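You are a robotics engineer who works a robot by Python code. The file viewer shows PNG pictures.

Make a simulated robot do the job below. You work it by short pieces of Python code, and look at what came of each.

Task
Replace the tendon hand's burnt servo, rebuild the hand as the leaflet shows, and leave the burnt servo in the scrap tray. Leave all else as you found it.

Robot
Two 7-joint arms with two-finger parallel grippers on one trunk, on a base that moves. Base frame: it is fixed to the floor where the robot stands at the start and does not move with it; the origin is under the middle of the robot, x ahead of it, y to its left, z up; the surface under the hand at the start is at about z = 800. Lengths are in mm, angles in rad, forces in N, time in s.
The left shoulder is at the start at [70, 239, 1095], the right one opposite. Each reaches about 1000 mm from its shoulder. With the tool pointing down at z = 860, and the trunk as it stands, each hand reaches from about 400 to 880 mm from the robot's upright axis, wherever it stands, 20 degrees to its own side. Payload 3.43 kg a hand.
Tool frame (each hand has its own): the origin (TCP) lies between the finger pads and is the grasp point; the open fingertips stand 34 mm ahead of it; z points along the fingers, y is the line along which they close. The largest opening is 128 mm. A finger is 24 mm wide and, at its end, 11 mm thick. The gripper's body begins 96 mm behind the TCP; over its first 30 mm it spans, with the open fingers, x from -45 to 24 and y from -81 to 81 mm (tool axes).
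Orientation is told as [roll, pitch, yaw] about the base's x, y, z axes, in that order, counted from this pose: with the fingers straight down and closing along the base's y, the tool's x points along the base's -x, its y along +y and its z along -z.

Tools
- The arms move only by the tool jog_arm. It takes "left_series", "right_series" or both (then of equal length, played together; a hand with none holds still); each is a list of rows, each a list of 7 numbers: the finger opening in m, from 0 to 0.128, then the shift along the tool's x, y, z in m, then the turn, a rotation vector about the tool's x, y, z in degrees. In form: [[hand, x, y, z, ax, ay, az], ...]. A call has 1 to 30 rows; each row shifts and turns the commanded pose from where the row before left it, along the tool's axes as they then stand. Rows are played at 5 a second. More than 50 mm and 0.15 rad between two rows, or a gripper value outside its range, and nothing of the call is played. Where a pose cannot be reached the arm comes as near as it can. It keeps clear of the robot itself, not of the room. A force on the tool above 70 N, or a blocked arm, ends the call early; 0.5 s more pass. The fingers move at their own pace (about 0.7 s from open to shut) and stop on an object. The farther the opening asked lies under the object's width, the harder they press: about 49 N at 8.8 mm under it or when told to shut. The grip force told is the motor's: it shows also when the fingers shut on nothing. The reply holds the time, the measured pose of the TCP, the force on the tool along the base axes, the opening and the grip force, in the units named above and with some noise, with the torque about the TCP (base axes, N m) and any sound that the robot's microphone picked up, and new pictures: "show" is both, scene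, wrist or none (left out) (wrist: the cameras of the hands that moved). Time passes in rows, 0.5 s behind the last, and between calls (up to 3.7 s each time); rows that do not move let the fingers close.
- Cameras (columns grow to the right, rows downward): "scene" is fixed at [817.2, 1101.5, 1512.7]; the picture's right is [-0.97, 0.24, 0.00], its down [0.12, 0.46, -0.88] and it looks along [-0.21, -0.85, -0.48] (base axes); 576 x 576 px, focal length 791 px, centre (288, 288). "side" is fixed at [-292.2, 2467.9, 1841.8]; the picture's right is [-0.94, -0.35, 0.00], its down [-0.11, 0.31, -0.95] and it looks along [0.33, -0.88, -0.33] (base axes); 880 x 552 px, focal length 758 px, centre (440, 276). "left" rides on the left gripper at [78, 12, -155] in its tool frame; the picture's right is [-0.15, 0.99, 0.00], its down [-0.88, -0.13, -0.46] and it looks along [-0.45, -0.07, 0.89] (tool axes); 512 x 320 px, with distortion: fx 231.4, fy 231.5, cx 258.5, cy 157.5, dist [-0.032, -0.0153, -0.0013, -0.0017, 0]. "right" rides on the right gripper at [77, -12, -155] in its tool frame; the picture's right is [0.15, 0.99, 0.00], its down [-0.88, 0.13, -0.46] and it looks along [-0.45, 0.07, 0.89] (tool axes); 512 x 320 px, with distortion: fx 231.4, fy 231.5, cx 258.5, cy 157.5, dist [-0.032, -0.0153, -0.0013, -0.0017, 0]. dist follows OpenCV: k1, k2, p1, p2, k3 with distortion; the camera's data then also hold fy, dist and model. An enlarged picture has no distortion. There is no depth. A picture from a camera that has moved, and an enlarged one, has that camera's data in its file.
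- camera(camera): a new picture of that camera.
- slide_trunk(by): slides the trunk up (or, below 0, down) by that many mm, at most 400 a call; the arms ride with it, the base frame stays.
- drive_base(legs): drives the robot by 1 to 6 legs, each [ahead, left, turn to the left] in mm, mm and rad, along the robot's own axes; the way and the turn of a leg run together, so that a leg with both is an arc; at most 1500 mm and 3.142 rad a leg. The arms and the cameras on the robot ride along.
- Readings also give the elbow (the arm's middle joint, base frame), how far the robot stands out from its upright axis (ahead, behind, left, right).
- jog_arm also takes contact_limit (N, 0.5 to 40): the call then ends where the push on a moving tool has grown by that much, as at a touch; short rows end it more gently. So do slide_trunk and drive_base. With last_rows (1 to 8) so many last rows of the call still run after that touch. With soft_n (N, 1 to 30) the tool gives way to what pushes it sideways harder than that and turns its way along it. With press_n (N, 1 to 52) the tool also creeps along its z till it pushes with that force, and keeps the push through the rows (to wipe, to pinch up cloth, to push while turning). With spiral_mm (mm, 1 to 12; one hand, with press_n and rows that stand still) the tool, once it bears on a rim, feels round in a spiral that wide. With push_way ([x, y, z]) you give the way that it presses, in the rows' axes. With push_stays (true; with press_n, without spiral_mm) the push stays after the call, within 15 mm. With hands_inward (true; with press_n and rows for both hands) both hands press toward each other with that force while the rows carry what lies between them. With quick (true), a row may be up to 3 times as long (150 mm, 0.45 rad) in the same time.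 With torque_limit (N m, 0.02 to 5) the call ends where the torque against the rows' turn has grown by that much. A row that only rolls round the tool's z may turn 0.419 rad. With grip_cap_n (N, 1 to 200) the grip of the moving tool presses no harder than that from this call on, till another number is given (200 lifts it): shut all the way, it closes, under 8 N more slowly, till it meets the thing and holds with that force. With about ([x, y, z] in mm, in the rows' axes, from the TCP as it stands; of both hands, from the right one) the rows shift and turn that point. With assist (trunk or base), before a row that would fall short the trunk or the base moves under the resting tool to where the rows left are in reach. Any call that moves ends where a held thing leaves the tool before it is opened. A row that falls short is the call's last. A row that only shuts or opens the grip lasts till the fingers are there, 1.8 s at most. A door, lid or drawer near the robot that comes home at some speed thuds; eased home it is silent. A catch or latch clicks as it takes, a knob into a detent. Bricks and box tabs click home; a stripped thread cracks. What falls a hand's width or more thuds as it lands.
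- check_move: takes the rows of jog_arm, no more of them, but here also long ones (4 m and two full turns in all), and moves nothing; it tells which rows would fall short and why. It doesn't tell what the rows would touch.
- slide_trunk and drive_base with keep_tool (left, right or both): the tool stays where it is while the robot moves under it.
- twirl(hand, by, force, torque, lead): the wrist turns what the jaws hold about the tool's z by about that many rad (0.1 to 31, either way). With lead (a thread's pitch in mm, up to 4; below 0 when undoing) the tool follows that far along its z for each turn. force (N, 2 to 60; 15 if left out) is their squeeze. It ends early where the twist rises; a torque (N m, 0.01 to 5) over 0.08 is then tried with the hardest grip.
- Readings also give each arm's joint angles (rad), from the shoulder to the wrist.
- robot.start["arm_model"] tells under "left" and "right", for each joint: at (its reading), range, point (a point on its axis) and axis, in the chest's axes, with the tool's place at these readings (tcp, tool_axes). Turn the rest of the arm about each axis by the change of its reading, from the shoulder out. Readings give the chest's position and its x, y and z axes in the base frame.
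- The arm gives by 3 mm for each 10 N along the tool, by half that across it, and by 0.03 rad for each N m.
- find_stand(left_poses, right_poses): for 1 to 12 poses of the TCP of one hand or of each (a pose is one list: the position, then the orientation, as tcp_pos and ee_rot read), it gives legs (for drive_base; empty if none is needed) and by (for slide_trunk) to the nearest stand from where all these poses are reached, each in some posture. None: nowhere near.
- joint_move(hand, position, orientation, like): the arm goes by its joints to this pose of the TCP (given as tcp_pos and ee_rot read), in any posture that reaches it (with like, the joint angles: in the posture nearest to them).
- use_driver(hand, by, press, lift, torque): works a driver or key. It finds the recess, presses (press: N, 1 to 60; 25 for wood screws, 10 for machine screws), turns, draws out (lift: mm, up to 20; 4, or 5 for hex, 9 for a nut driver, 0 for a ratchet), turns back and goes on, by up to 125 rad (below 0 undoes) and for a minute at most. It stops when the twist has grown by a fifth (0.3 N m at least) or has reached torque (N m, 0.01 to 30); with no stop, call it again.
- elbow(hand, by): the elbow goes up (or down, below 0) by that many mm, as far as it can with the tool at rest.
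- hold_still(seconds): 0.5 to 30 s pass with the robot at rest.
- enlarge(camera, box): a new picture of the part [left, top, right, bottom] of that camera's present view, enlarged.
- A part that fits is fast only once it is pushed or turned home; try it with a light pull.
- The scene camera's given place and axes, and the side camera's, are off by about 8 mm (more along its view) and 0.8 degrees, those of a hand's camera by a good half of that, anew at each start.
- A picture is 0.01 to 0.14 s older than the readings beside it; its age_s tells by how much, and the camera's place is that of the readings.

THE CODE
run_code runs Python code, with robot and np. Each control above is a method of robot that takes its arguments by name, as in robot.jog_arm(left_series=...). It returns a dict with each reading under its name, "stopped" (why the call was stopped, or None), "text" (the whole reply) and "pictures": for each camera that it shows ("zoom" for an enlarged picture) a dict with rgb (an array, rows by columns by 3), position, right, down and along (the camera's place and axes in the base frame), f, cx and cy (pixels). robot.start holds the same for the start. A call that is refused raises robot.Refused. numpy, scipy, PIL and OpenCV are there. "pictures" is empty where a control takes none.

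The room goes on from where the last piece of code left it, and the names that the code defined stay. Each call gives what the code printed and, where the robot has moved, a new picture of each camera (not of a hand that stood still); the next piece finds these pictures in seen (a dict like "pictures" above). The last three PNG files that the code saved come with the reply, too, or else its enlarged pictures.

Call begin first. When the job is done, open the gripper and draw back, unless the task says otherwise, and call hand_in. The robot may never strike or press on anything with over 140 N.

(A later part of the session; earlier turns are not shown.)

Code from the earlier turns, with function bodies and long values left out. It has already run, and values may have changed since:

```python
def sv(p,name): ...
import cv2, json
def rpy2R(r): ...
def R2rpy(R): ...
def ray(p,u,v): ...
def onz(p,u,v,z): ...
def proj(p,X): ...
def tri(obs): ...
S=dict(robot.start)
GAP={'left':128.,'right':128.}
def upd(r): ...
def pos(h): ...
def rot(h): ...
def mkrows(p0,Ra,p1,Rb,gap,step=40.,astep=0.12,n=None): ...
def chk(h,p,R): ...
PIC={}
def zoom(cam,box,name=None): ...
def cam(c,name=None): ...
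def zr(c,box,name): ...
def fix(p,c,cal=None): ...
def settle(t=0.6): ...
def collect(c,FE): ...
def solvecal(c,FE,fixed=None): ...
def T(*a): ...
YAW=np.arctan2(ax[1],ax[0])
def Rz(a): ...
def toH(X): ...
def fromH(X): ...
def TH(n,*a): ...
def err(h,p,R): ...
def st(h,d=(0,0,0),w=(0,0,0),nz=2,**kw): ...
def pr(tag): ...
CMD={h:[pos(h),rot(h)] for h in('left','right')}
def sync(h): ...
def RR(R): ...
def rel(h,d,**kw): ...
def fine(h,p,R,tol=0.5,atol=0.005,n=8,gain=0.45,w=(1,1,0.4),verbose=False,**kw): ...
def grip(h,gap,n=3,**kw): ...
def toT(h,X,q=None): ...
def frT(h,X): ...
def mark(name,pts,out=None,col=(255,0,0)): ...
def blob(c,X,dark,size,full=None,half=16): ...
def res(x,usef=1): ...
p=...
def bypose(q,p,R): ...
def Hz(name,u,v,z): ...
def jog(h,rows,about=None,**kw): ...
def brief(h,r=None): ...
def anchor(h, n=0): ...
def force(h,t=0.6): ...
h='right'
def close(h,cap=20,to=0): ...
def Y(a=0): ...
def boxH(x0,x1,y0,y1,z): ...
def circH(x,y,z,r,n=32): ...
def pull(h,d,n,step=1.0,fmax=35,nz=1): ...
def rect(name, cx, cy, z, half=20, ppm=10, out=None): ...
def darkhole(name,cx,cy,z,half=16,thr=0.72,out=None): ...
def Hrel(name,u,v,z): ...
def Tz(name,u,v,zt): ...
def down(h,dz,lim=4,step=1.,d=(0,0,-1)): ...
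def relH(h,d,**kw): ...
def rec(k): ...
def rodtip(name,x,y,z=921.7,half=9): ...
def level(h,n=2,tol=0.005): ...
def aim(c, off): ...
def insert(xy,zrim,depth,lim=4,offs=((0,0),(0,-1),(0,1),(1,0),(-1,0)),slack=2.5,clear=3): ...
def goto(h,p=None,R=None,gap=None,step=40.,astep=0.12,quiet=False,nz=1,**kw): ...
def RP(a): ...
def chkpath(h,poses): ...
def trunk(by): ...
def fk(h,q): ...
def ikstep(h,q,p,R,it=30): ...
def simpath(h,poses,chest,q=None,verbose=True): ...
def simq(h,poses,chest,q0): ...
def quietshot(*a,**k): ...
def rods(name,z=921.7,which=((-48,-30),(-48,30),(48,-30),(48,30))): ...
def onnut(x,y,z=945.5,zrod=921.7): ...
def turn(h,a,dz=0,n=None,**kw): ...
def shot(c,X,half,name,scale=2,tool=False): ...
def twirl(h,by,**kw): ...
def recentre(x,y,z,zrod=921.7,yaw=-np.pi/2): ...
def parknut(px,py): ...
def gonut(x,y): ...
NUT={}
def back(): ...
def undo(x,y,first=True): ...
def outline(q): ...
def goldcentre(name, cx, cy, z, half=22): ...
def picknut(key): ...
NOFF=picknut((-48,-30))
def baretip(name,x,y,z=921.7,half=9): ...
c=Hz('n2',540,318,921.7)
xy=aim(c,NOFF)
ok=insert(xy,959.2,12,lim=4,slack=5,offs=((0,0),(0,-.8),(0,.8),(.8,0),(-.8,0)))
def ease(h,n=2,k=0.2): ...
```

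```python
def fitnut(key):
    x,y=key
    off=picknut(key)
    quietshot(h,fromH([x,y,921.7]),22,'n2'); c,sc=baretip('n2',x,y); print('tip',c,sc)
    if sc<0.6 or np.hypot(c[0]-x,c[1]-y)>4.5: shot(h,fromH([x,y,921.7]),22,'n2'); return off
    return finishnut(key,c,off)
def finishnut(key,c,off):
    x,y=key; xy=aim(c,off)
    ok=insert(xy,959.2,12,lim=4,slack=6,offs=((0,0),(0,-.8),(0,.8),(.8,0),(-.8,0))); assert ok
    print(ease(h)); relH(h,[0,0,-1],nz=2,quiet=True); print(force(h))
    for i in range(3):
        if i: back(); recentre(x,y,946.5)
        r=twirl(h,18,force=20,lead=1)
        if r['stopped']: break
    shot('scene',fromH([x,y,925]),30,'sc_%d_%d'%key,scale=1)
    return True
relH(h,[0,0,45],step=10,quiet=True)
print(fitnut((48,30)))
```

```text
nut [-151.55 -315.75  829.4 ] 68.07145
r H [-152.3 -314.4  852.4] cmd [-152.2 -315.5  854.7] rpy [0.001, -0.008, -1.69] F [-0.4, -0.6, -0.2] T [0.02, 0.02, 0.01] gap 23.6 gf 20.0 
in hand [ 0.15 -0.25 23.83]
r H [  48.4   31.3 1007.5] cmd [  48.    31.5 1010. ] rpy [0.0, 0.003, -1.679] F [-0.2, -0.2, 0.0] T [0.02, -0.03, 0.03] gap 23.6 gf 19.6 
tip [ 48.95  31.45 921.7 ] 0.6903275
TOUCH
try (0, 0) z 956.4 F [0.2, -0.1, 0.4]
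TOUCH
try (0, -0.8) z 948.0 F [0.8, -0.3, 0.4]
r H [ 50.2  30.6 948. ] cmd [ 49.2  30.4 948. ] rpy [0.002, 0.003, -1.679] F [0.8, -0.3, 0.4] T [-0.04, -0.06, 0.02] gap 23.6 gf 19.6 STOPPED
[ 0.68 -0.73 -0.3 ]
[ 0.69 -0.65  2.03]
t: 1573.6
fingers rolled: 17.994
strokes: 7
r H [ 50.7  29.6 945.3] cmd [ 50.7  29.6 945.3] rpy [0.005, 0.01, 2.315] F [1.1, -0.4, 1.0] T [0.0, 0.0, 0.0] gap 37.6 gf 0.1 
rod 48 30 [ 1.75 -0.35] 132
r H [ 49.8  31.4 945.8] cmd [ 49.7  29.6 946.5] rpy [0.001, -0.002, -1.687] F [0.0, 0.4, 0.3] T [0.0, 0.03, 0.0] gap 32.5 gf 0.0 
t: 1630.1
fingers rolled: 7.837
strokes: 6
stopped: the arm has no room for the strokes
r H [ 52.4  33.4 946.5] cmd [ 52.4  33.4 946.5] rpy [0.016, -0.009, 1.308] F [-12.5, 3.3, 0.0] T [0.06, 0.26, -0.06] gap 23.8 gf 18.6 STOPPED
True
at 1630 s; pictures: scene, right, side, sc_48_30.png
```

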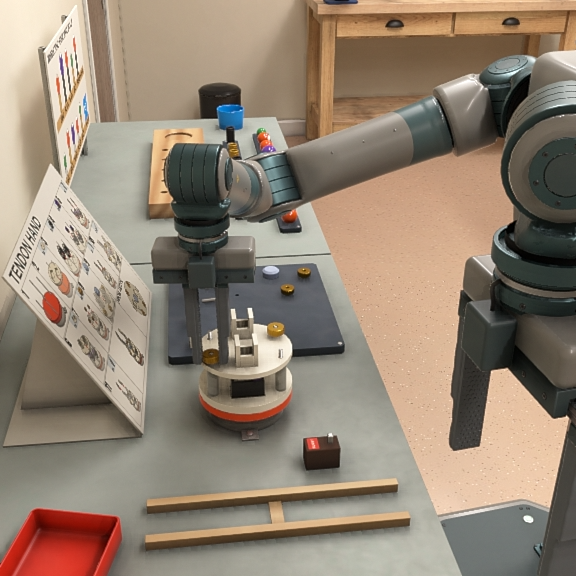

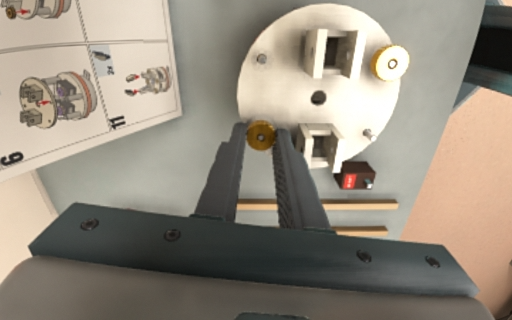

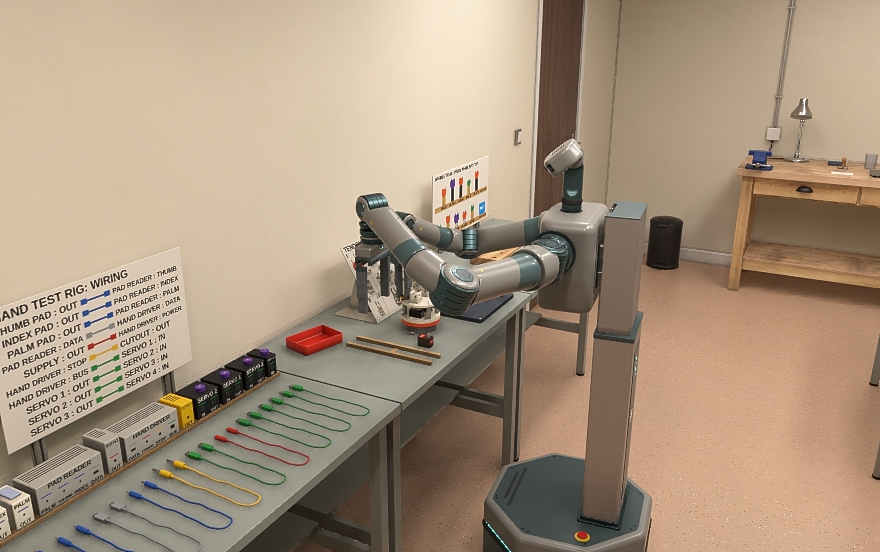

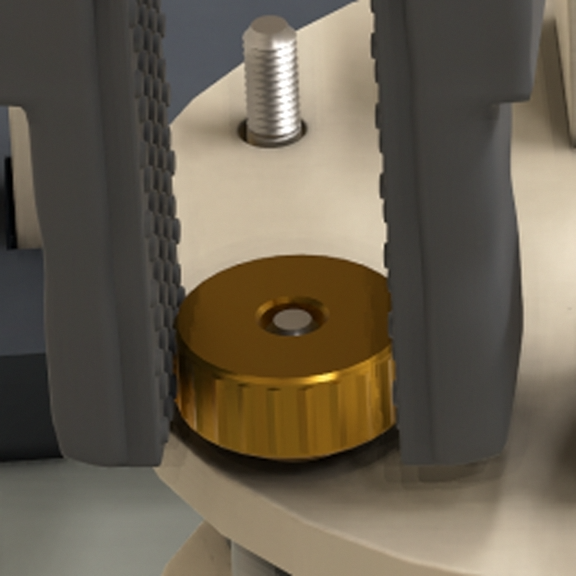

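```python
print(S['right_elbow'],S['right_joint angles'])
grip(h,36,3); sync(h)
relH(h,[0,0,45],step=8,nz=2)
r=upd(robot.elbow(hand=h,by=130)); print(r['stopped'],S['right_elbow'],S['right_joint angles']); sync(h)
back(); goto(h,fromH([48,30,990]),Y(-np.pi/2),nz=2); level(h); print(S['right_elbow'],S['right_joint angles'])
```

```text
[535.3, -84.0, 1047.5] [1.208, 0.171, -1.014, 1.552, -1.962, 2.012, 3.021]
r H [ 50.4  34.8 946.9] cmd [ 52.4  33.4 946.5] rpy [0.016, -0.008, 1.308] F [-0.8, -1.2, -0.3] T [-0.02, 0.0, 0.01] gap 35.8 gf 0.0 
  extra {'right hand out of reach, approached as far as the arm can': 'row 2 (row 2: joint 6, 7 at its end (1 is at the shoulder); short by 9.0 mm and 0.0 rad)'}
  resync, off by [  5.7  -3.4 -39.2]
r H [ 56.5  32.1 952.7] cmd [ 56.5  32.1 952.7] rpy [0.004, -0.012, 1.306] F [-2.4, -0.6, -0.1] T [0.0, 0.12, -0.02] gap 36.1 gf 1.2 
None [535.7, -82.3, 1054.3] [1.222, 0.171, -1.011, 1.546, -1.963, 2.014, 3.016]
  extra {'right hand out of reach, approached as far as the arm can': 'row 1 (row 1: joint 6, 7 at its end (1 is at the shoulder); short by 1.0 mm and 0.105 rad)'}
  extra {'right hand out of reach, approached as far as the arm can': 'row 1 (row 1: joint 6, 7 at its end (1 is at the shoulder); short by 3.0 mm and 0.105 rad)'}
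  resync, off by [  8.96   2.08 -37.  ]
r H [ 56.7  33.1 953. ] cmd [ 56.7  33.1 953. ] rpy [0.014, -0.01, 1.301] F [-6.1, 0.6, -0.2] T [0.01, 0.22, -0.03] gap 33.5 gf 3.1 
[537.0, -80.0, 1054.8] [1.222, 0.168, -1.011, 1.538, -1.96, 2.016, 3.019]
at 1635 s; pictures: scene, right, side
```

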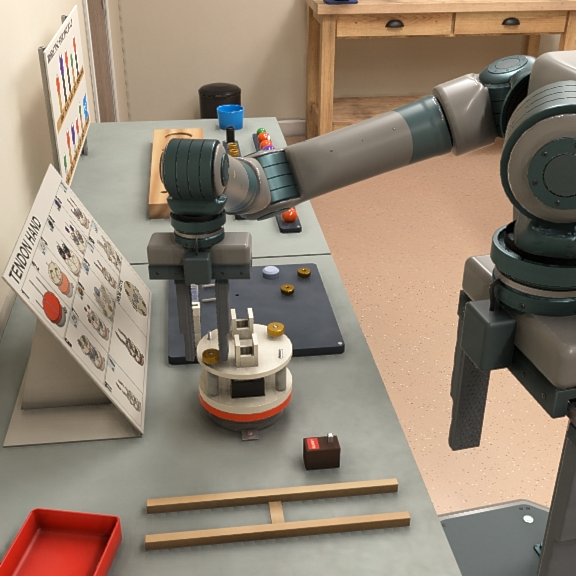

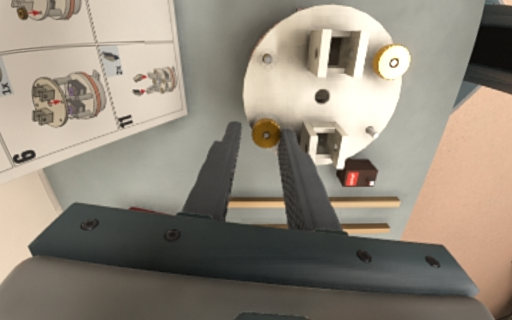

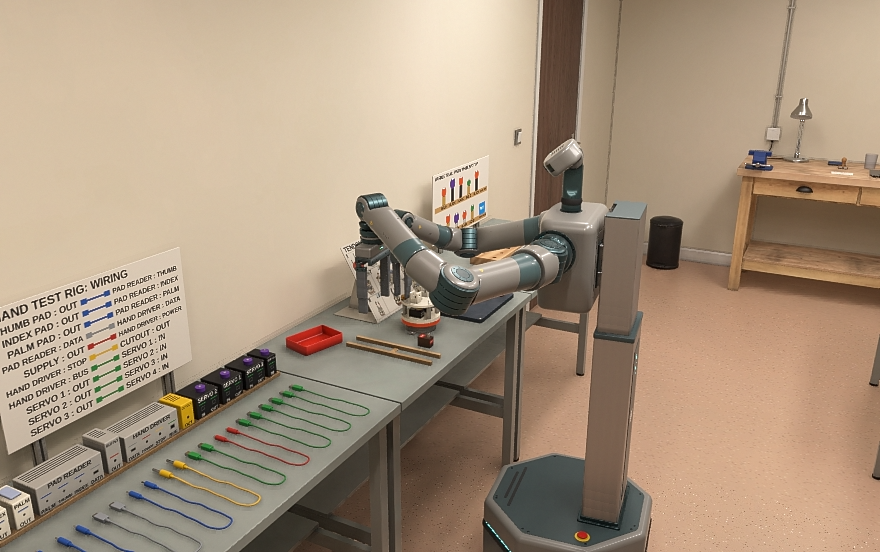

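```python
grip(h,44,3)
r=upd(robot.slide_trunk(by=70)); print(r['stopped']); settle(); sync(h); sync('left'); brief(h)
turn(h,-1.2,n=6); sync(h); brief(h); print(S['right_joint angles'])
r=upd(robot.elbow(hand=h,by=120)); print(r['stopped'],S['right_elbow'],S['right_joint angles']); sync(h)
turn(h,-2.0,n=10); sync(h); brief(h); print(S['right_joint angles'])
```

```text
r H [ 57.   33.4 952.2] cmd [ 56.7  33.1 953. ] rpy [0.024, -0.002, 1.301] F [0.1, -0.5, -0.2] T [0.0, 0.03, 0.0] gap 43.7 gf 0.0 
None
r H [  55.9   32.6 1022.5] cmd [  55.9   32.6 1022.5] rpy [0.024, -0.002, 1.301] F [0.7, 0.4, 0.6] T [0.01, 0.01, 0.01] gap 43.7 gf 0.0 
r H [  55.5   32.2 1023. ] cmd [  55.5   32.2 1023. ] rpy [0.0, -0.021, 2.504] F [-0.9, -0.2, 0.3] T [0.0, 0.0, -0.02] gap 43.7 gf 0.1 
[1.449, 0.258, -1.374, 1.538, -1.679, 1.723, 1.897]
None [544.2, -108.2, 1337.1] [1.789, 0.239, -1.881, 1.538, -1.326, 1.318, 1.871]
r H [  55.7   31.4 1023.5] cmd [  55.7   31.4 1023.5] rpy [-0.017, 0.005, -1.779] F [-1.0, 0.6, 0.7] T [0.03, -0.04, 0.01] gap 43.7 gf 0.0 
[1.707, 0.26, -1.751, 1.539, -1.417, 1.426, -0.108]
at 1645 s; pictures: scene, right, left, side
```

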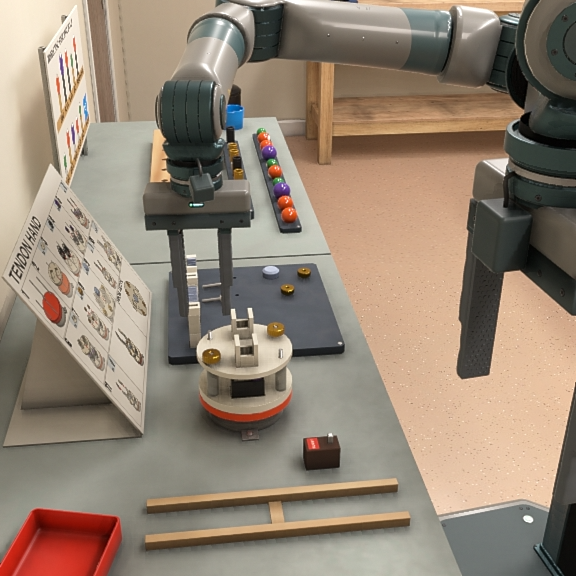

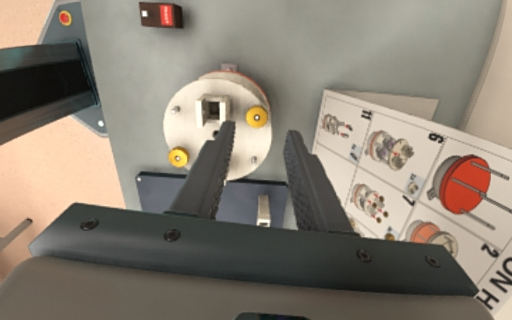

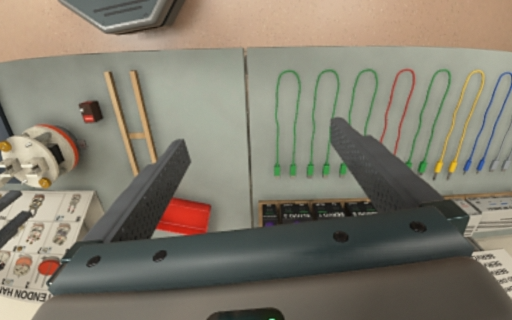

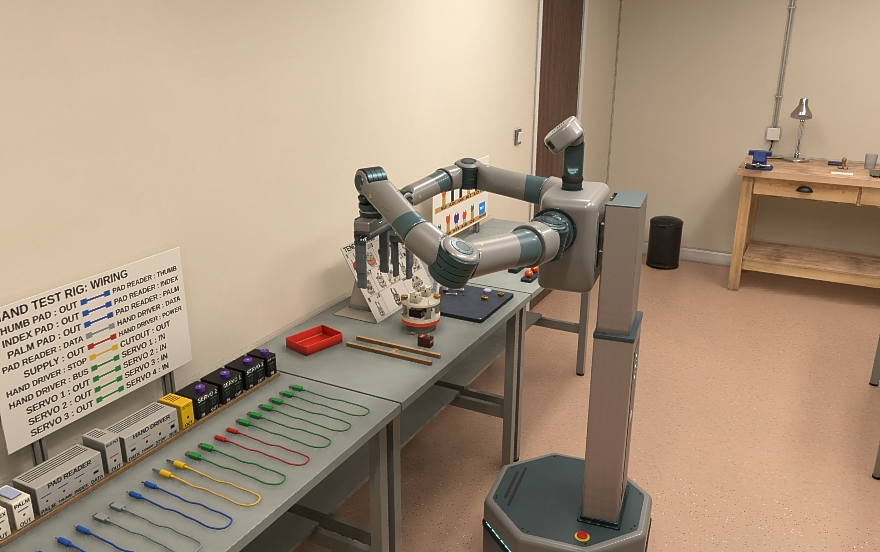

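```python
def setyaw(a,gap=None):
    if gap is not None: GAP[h]=gap
    cur=R2rpy(CMD[h][1])[2]; j7=S['right_joint angles'][6]
    d=min([YAW+a-cur+k*2*np.pi for k in(-1,0,1)],key=lambda d:abs(j7-d))
    for f in((0.5,1) if abs(d)>1.5 else (1,)): goto(h,None,[0,0,cur+d*f],quiet=True,nz=1)
def back(): setyaw(-np.pi/2,33)
def tighten(x,y,n=3):
    for i in range(n):
        setyaw(0,33); recentre(x,y,946.5,yaw=0)
        r=twirl(h,18,force=20,lead=1); print(S['right_elbow'],S['right_joint angles'])
        if r['stopped']: break
    return r
goto(h,fromH([48,30,1010]),Y(-np.pi/2),gap=33,quiet=True); setyaw(0); level(h)
goto(h,fromH([48,30,985]),step=8,nz=3); sync(h); CMD[h][1]=RR(Y(0))
onnut(48,30,946.5)
r=tighten(48,30)
shot('scene',fromH([48,30,925]),30,'sc',scale=1)
```

```text
r H [ 48.7  31.2 984.5] cmd [ 48.  30. 985.] rpy [0.003, 0.0, -0.119] F [-0.5, 0.2, 0.1] T [-0.01, -0.01, 0.01] gap 33.0 gf 0.0 
rod 48 30 [ 2.45 -1.35] 109
r H [ 50.9  29.9 944.6] cmd [ 50.4  28.6 946.5] rpy [0.003, 0.0, -0.119] F [1.2, 0.1, -0.2] T [0.01, 0.01, -0.02] gap 33.0 gf 0.0 
rod 48 30 [ 2.15 -1.85] 102
r H [ 48.8  30.2 946.9] cmd [ 50.1  28.1 946.5] rpy [0.003, 0.0, -0.119] F [0.1, 0.2, -1.3] T [0.01, 0.01, 0.0] gap 33.0 gf 0.0 
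rod 48 30 [ 2.65 -1.65] 104
r H [ 48.8  30.3 947. ] cmd [ 50.6  28.3 946.2] rpy [0.003, 0.0, -0.119] F [0.2, 0.2, 0.7] T [0.04, 0.01, 0.01] gap 33.0 gf 0.1 
t: 1682.4
fingers rolled: 1.222
strokes: 4
stopped: it turns too hard, or the strokes slip, at about 0.54 N m
r H [ 48.8  31.1 946.2] cmd [ 48.8  31.1 946.2] rpy [-0.007, 0.01, -0.284] F [-0.4, 0.5, 1.1] T [0.0, -0.01, 0.02] gap 38.0 gf 0.0 STOPPED
[551.8, -119.2, 1238.7] [1.553, 0.264, -1.728, 1.55, -1.576, 1.412, -1.571]
at 1682 s; pictures: scene, right, side, sc.png
```

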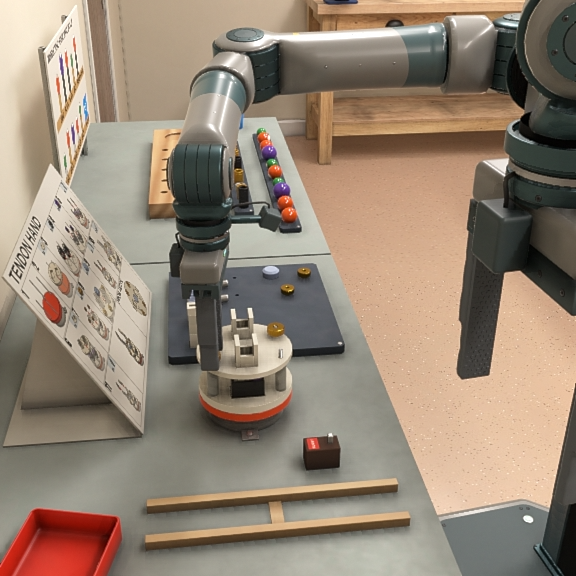

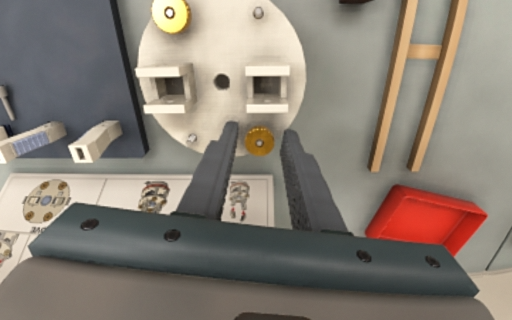

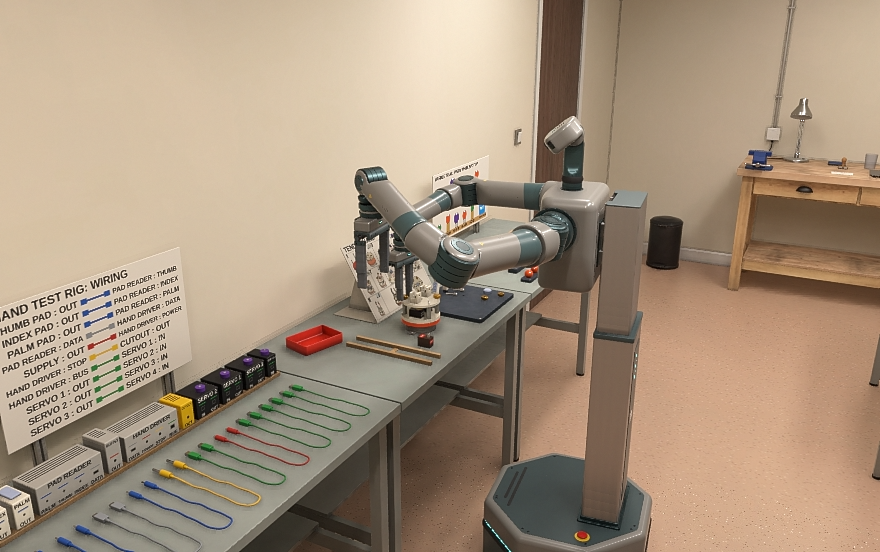

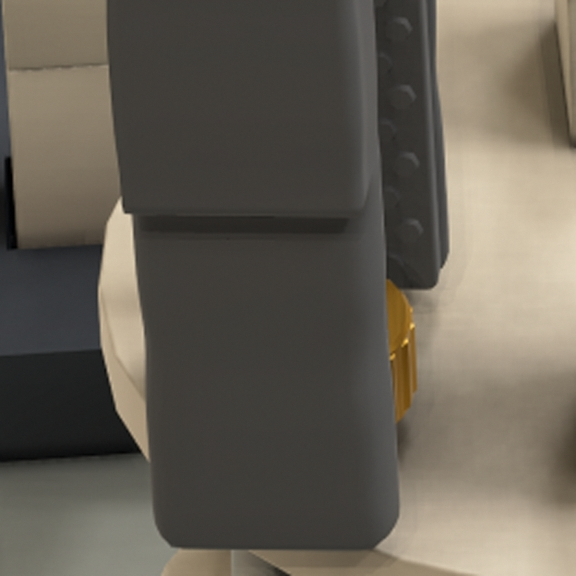

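```python
def picknut(key):
    px,py,_=NUT[key]
    p=toH(CMD[h][0]); goto(h,fromH([p[0],p[1],max(p[2],1005)]),step=12,quiet=True)
    setyaw(-np.pi/2,36)
    goto(h,fromH([-70,-130,1005]),Y(-np.pi/2),quiet=True)
    goto(h,fromH([px,py,920]),quiet=True); level(h)
    goto(h,fromH([px,py,890]),step=8,nz=3,quiet=True)
    quietshot(h,fromH([px,py,829]),30,'n1'); c,sc=goldcentre('n1',px,py,829.4); print('nut',c,sc); assert sc>25 and np.hypot(c[0]-px,c[1]-py)<8
    xy=aim(c,[0,0,24]); dz=CMD[h][0][2]-PIC['n1']['true'][2]
    goto(h,fromH([*xy,890]),quiet=True)
    r=goto(h,fromH([*xy,853.5+dz]),step=6,contact_limit=4,nz=2,quiet=True); assert not r['stopped']
    quietshot(h,fromH([px,py,829]),30,'n1'); c,sc=goldcentre('n1',px,py,829.4); xy=aim(c,[0,0,24])
    goto(h,fromH([*xy,853.5+dz]),nz=2,quiet=True)
    close(h,20); assert 21<S['right_finger_gap']<27
    quietshot(h,fromH([px,py,829]),30,'n1'); c,sc=goldcentre('n1',px,py,829.4); off=toT(h,fromH(c),PIC['n1']); print('in hand',off)
    relH(h,[0,0,20],step=5,quiet=True)
    goto(h,fromH([px,py,930]),quiet=True); goto(h,fromH([-70,-130,1020]),Y(0),quiet=True)
    goto(h,fromH([key[0],key[1],1030]),quiet=True); level(h)
    goto(h,fromH([key[0],key[1],1010]),step=7,nz=3)
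    return off+[0,0,14]
def finishnut(key,c,off):
    x,y=key; xy=aim(c,off)
    ok=insert(xy,959.2,12,lim=4,slack=6,offs=((0,0),(0,-.8),(0,.8),(.8,0),(-.8,0))); assert ok
    print(ease(h)); relH(h,[0,0,-1],nz=2,quiet=True); print(force(h))
    r=twirl(h,18,force=20,lead=1)
    if not r['stopped']: r=tighten(x,y)
    assert 'too hard' in r['stopped']
    p=toH(CMD[h][0]); goto(h,fromH([p[0],p[1],1005]),step=8,quiet=True)
    shot('scene',fromH([x,y,925]),30,'sc_%d_%d'%key,scale=1)
    return True
NOFF=fitnut((-48,30)); print(NOFF)
```

```text
nut [-106.35 -314.35  829.4 ] 109.58268
r H [-104.5 -316.7  853.1] cmd [-107.5 -315.5  854.2] rpy [-0.001, 0.001, -1.684] F [-0.2, 0.8, -0.1] T [0.0, -0.01, 0.02] gap 23.4 gf 16.6 
in hand [ 0.03 -0.33 23.88]
r H [ -45.9   30.  1009.9] cmd [ -48.   30. 1010.] rpy [-0.002, 0.001, -0.114] F [-0.7, -0.2, -0.6] T [-0.01, 0.02, -0.02] gap 23.4 gf 16.5 
tip [-47.65  31.65 921.7 ] 0.59406245
[ 0.03 -0.33 37.88]
at 1707 s; pictures: scene, right, side, n2.png
```

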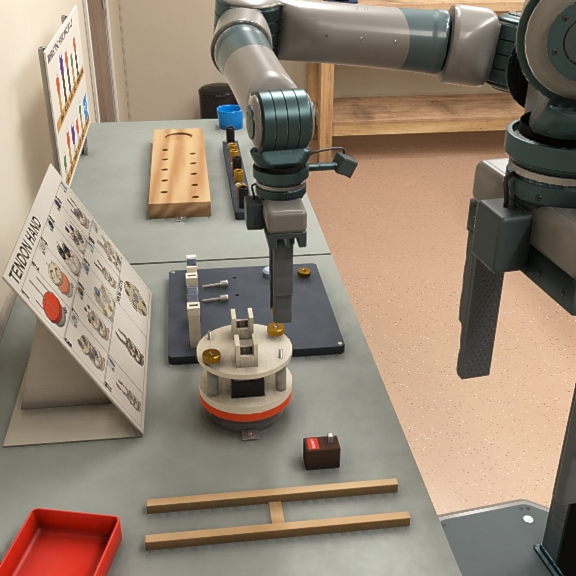

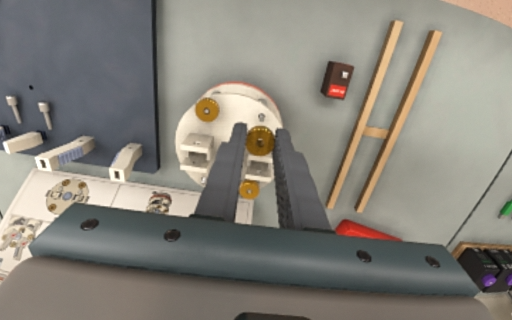

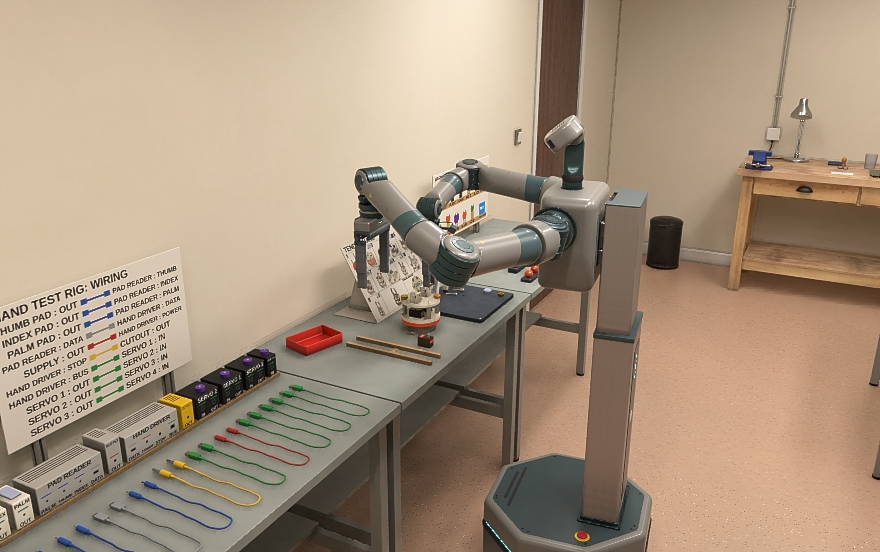

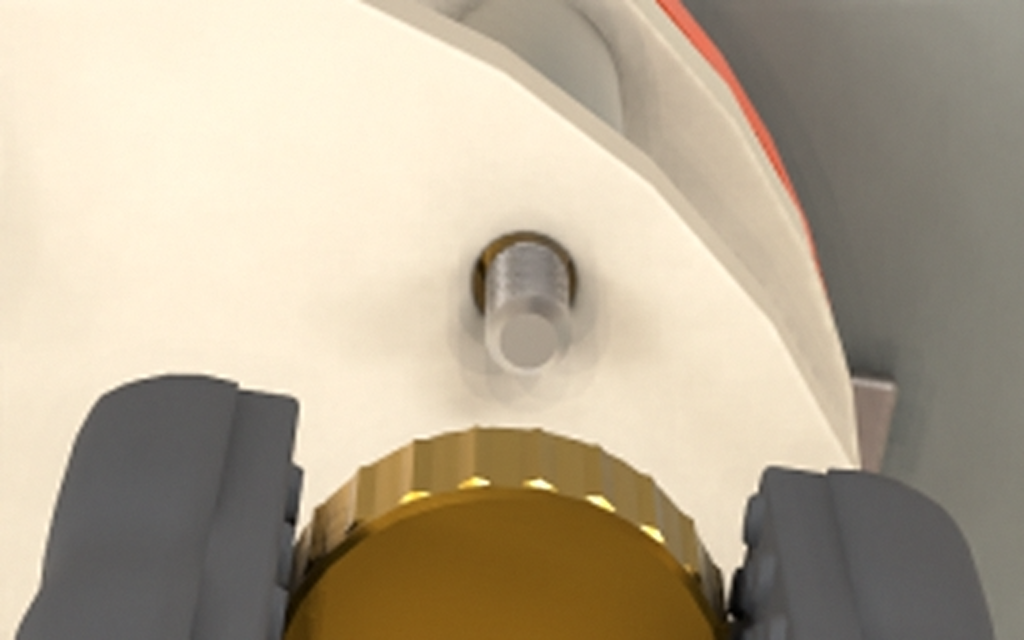

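```python
c=Hz('n2',527,340,921.7); print(c)
print(finishnut((-48,30),c,NOFF))
NOFF=fitnut((48,-30)); print(NOFF)
```

```text
[-47.74  31.51 921.7 ]
TOUCH
try (0, 0) z 949.3 F [0.0, -1.4, 0.1]
r H [-44.8  31.  949.3] cmd [-47.7  31.9 949.3] rpy [-0.003, 0.003, -0.114] F [0.0, -1.4, 0.1] T [-0.03, 0.01, 0.0] gap 23.4 gf 16.1 STOPPED
[ 1.91  1.93 -0.36]
[ 1.08 -0.1   2.46]
t: 1776.9
fingers rolled: 17.994
strokes: 7
r H [-46.6  30.6 946.7] cmd [-46.6  30.6 946.7] rpy [-0.004, -0.016, -2.41] F [-1.0, -0.4, -0.3] T [-0.01, 0.02, 0.02] gap 37.3 gf 0.0 
rod -48 30 [1.05 1.15] 81
r H [-46.3  31.4 945.8] cmd [-47.   31.2 946.8] rpy [0.0, -0.002, -0.12] F [-0.5, 0.1, -0.2] T [-0.02, 0.02, -0.02] gap 32.5 gf 0.1 
t: 1834.9
fingers rolled: 10.088
strokes: 7
stopped: it turns too hard, or the strokes slip, at about 0.32 N m
r H [-47.4  33.2 947.6] cmd [-47.4  33.2 947.6] rpy [-0.004, -0.001, -0.841] F [-0.3, 0.6, -0.6] T [0.01, 0.0, 0.02] gap 38.1 gf 0.0 STOPPED
[542.5, -131.1, 1182.0] [1.398, 0.295, -1.545, 1.861, -1.737, 1.599, -0.74]
True
nut [-145.85 -378.05  829.4 ] 166.32793
r H [-144.5 -379.3  854.1] cmd [-147.2 -378.2  853.1] rpy [0.001, -0.003, -1.685] F [-0.3, -0.5, 0.2] T [0.0, -0.02, 0.0] gap 23.3 gf 16.8 
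in hand [-1.35 -0.25 24.74]
r H [  49.9  -30.4 1010.6] cmd [  48.  -30. 1010.] rpy [-0.004, 0.001, -0.116] F [-1.0, 0.8, -0.6] T [-0.04, 0.0, -0.01] gap 23.3 gf 16.8 
tip [ 42.15 -32.75 921.7 ] 0.4715971
[-1.35 -0.25 38.74]
at 1860 s; pictures: scene, right, side, sc_-48_30.png, n2.png
```

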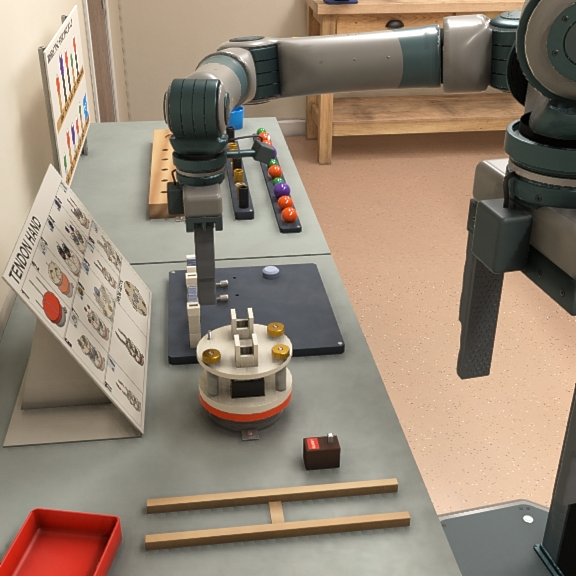

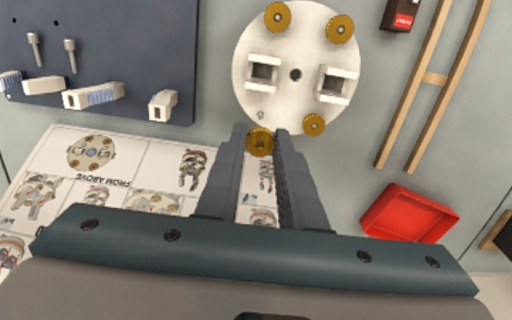

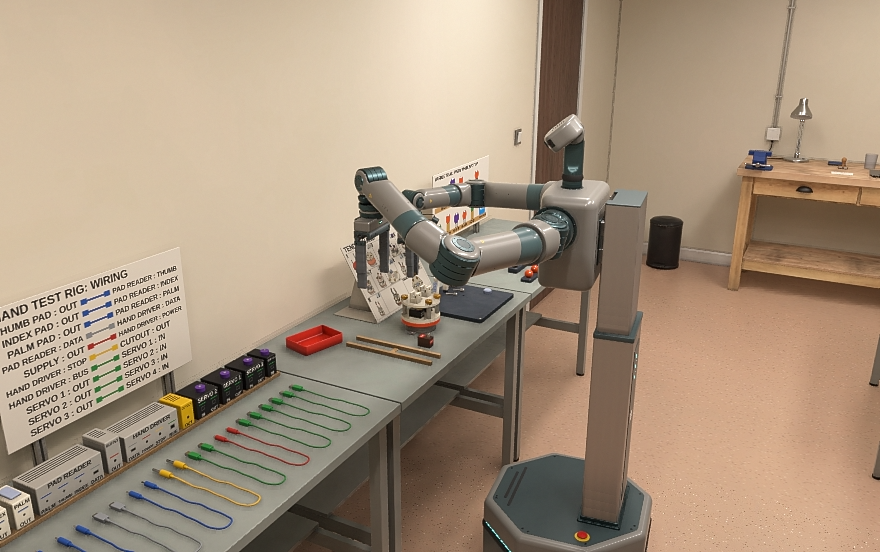

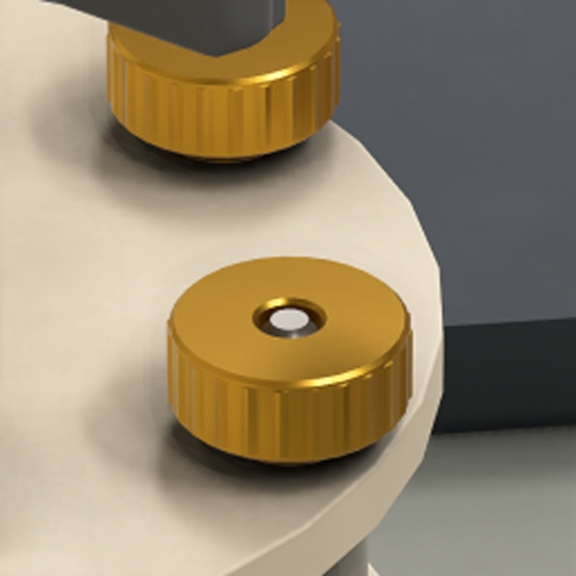

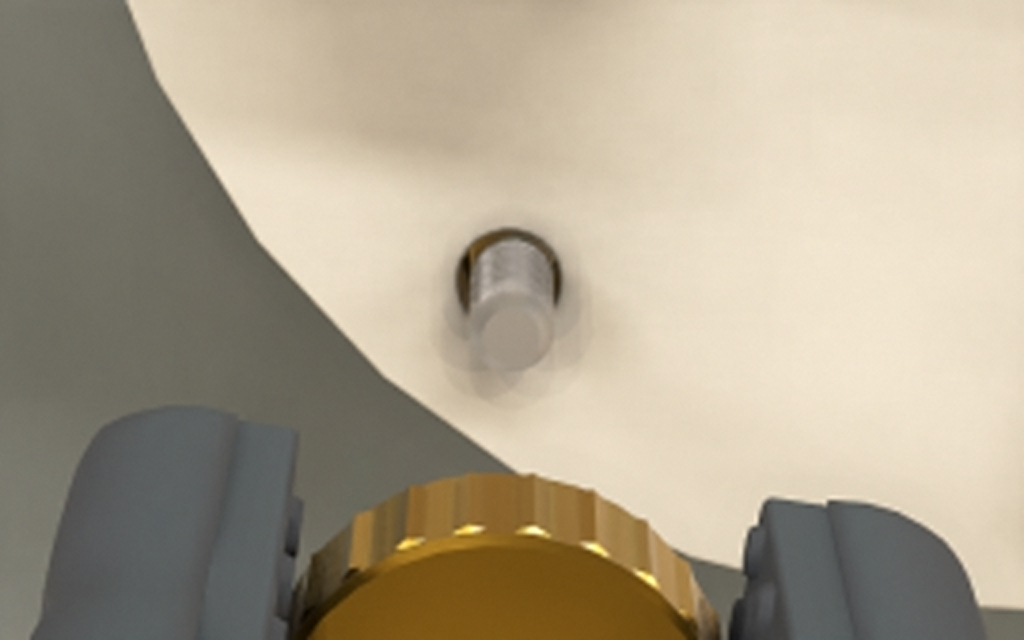

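```python
c=Hz('n2',511,338,921.7); print(c); xy=aim(c,NOFF)
ok=insert(xy,960,12,lim=4,slack=6,offs=((0,0),(0,-.8),(0,.8),(.8,0),(-.8,0))); assert ok
print(ease(h)); grip(h,33,3)
relH(h,[1.3,0,0],nz=2,quiet=True)
close(h,20); print(ease(h)); relH(h,[0,0,-1],nz=2,quiet=True); print(force(h))
r=twirl(h,18,force=20,lead=1)
if not r['stopped']: r=tighten(48,-30)
p=toH(CMD[h][0]); goto(h,fromH([p[0],p[1],1005]),step=8,quiet=True)
shot('scene',fromH([48,0,925]),35,'sc',scale=1)
```

```text
[ 46.34 -30.07 921.7 ]
TOUCH
try (0, 0) z 957.4 F [-0.3, 0.5, -0.1]
TOUCH
try (0, -0.8) z 958.6 F [-0.8, -0.6, -0.4]
TOUCH
try (0, 0.8) z 957.8 F [0.1, 0.2, 0.2]
TOUCH
try (0.8, 0) z 957.8 F [0.6, -1.1, -0.1]
TOUCH
try (-0.8, 0) z 958.3 F [-0.9, -0.7, 0.2]
Traceback (most recent call last):
  File "code101", line 3, in <module>
    ok=insert(xy,960,12,lim=4,slack=6,offs=((0,0),(0,-.8),(0,.8),(.8,0),(-.8,0))); assert ok
                                                                                          ^^
AssertionError
at 1879 s; pictures: scene, right, side
```

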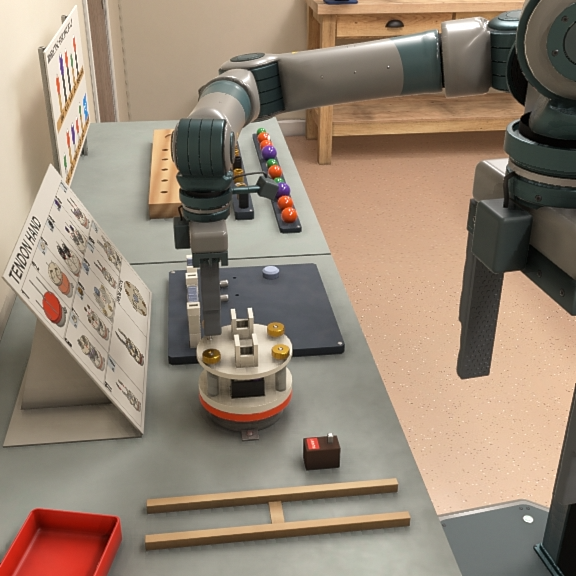

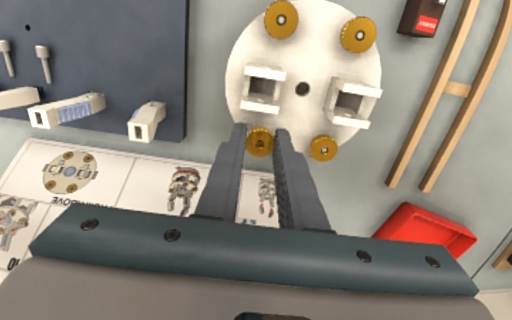

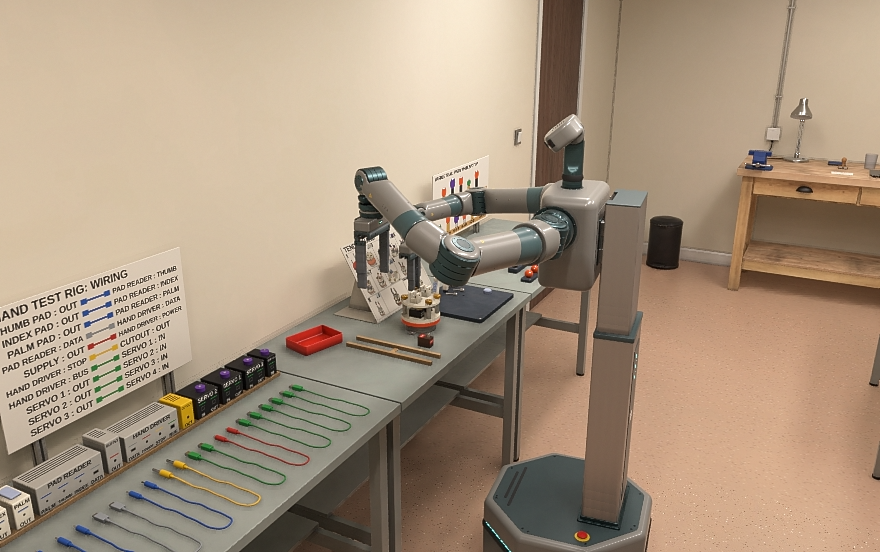

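```python
brief(h)
q=shot(h,fromH([35,0,925]),45,'n2'); print(rods('n2',921.7,[(48,30),(-48,30),(-48,-30)]))
zt=q['tcp']['right'][0][2]-24
c,sc=goldcentre('n2',47,-30,zt); print(c,sc,toT(h,fromH(c),q))
shot('scene',fromH([48,-30,925]),30,'sc',scale=1)
```

```text
r H [ 46.1 -30.6 959.1] cmd [ 44.2 -29.7 960.8] rpy [-0.004, 0.001, -0.116] F [-0.4, 0.5, -0.8] T [-0.03, -0.02, 0.0] gap 23.3 gf 16.7 
rod 48 30 [0.55 0.95] 107
[0.55 0.95]
[ 45.15 -30.05 936.62] 58.03975 [-0.95 -0.28 24.  ]
at 1879 s; pictures: n2.png, sc.png
```

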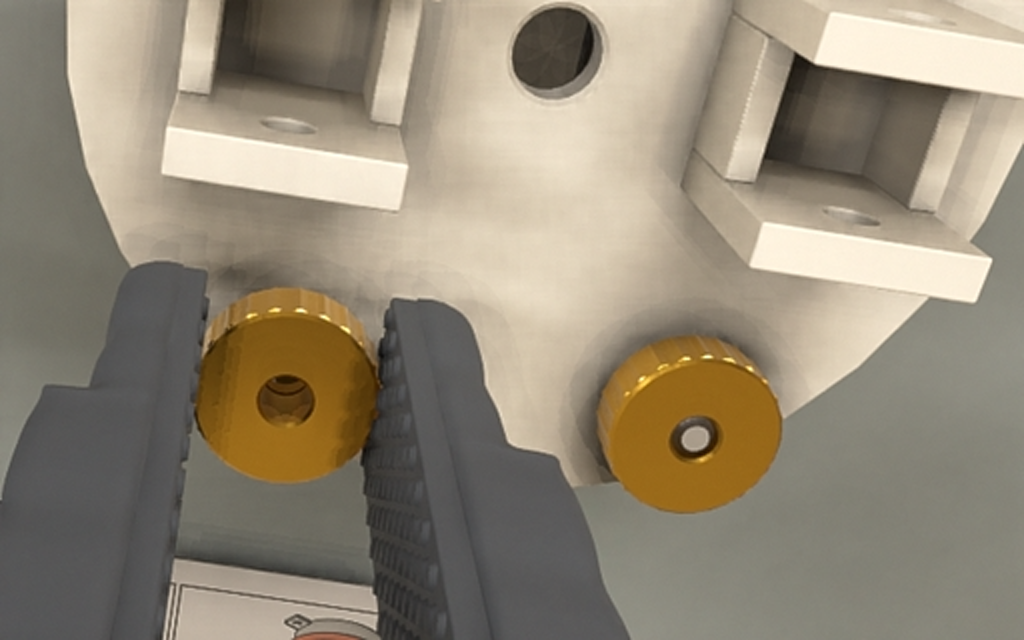

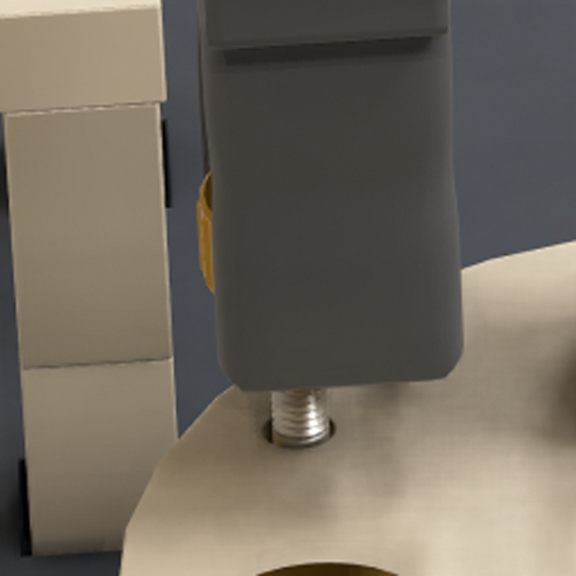

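```python
xy=toH(CMD[h][0])[:2]+[2.5,0.7]
ok=insert(xy,959,12,lim=4,slack=6,offs=((0,0),(.8,0),(0,-.8),(0,.8),(-.8,0))); assert ok
print(ease(h)); grip(h,33,3)
relH(h,[1.0,0,0],nz=2,quiet=True)
close(h,20); print(ease(h)); relH(h,[0,0,-1],nz=2,quiet=True); print(force(h))
r=twirl(h,18,force=20,lead=1)
if not r['stopped']: r=tighten(48,-30)
p=toH(CMD[h][0]); goto(h,fromH([p[0],p[1],1005]),step=8,quiet=True)
shot('scene',fromH([48,0,925]),35,'sc',scale=1)
```

```text
TOUCH
try (0, 0) z 949.6 F [0.8, -0.9, -1.0]
r H [ 47.9 -30.  949.6] cmd [ 46.7 -29.  949.6] rpy [-0.004, -0.001, -0.116] F [0.8, -0.9, -1.0] T [-0.04, -0.05, -0.04] gap 23.3 gf 16.5 STOPPED
[ 0.69 -1.09 -0.04]
r H [ 47.7 -30.8 949. ] cmd [ 47.  -29.4 949.6] rpy [-0.004, 0.0, -0.116] F [0.4, -0.1, -0.3] T [0.02, -0.03, 0.01] gap 32.6 gf 0.0 
r H [ 49.6 -30.6 948.4] cmd [ 48.  -29.4 949.6] rpy [0.002, 0.003, -0.117] F [-1.8, 3.2, 0.2] T [-0.03, 0.05, -0.02] gap 23.6 gf 18.5 
[ 0.68 -0.22  0.36]
[ 0.72 -0.9   2.32]
t: 1952.6
fingers rolled: 17.994
strokes: 7
r H [ 49.4 -30.3 947.1] cmd [ 49.4 -30.3 947.1] rpy [0.004, -0.016, -2.415] F [0.1, -0.3, 0.2] T [0.01, 0.0, 0.05] gap 37.5 gf 0.1 
rod 48 -30 [ 1.35 -1.05] 83
r H [ 49.6 -31.1 946.4] cmd [ 49.3 -31.  946.9] rpy [0.001, 0.0, -0.11] F [0.8, 0.7, 1.4] T [-0.01, 0.03, -0.01] gap 32.5 gf 0.1 
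t: 2034.6
fingers rolled: 13.823
strokes: 11
stopped: it turns too hard, or the strokes slip, at about 0.42 N m
r H [ 49.4 -29.2 945.9] cmd [ 49.4 -29.2 945.9] rpy [0.001, -0.011, -1.459] F [1.1, 0.5, 0.5] T [-0.03, -0.01, -0.03] gap 38.5 gf 0.1 STOPPED
[530.8, -173.8, 1179.4] [1.365, 0.401, -1.461, 1.669, -1.766, 1.621, -0.431]
at 2037 s; pictures: scene, right, side, sc.png
```

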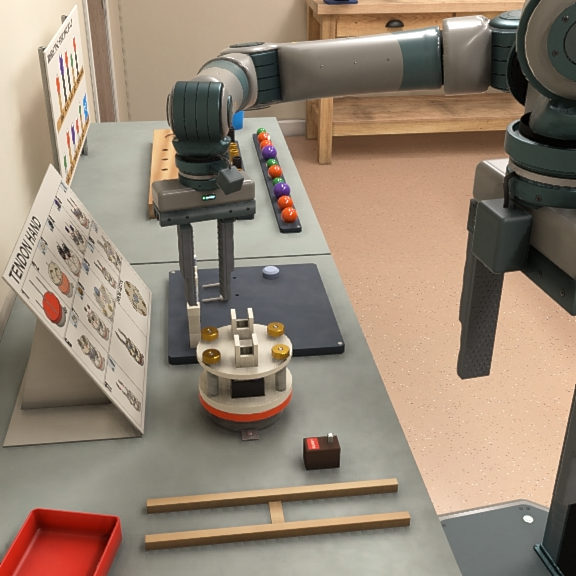

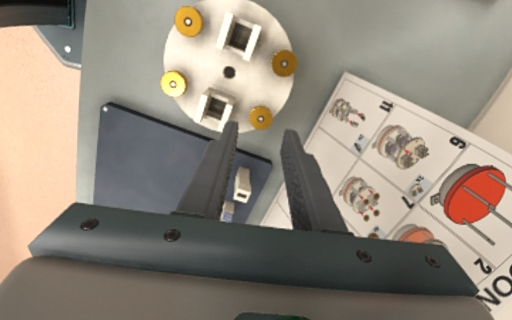

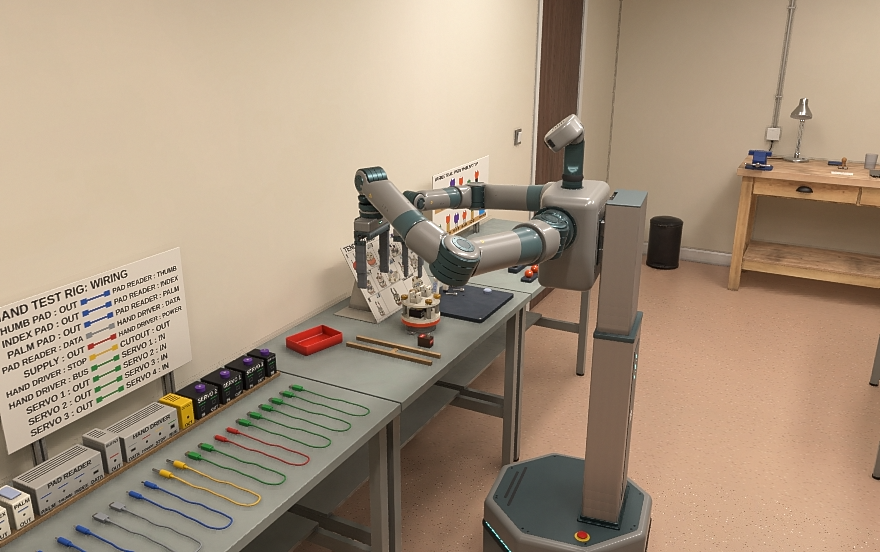

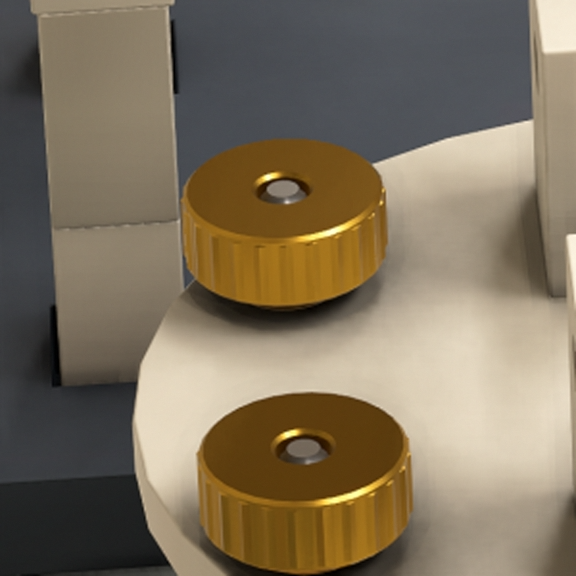

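```python
import inspect
brief('right')
r=robot.camera(camera='scene')
from PIL import Image
Image.fromarray(r['pictures']['scene']['rgb']).save('sc.png')
r=robot.camera(camera='right')
Image.fromarray(r['pictures']['right']['rgb']).save('rc.png')
```

```text
r H [  48.4  -30.1 1006.7] cmd [  49.4  -29.2 1005. ] rpy [0.002, -0.009, -1.459] F [0.2, 0.1, 0.1] T [0.0, 0.0, 0.01] gap 38.5 gf 0.0
at 2037 s; pictures: sc.png, rc.png
```

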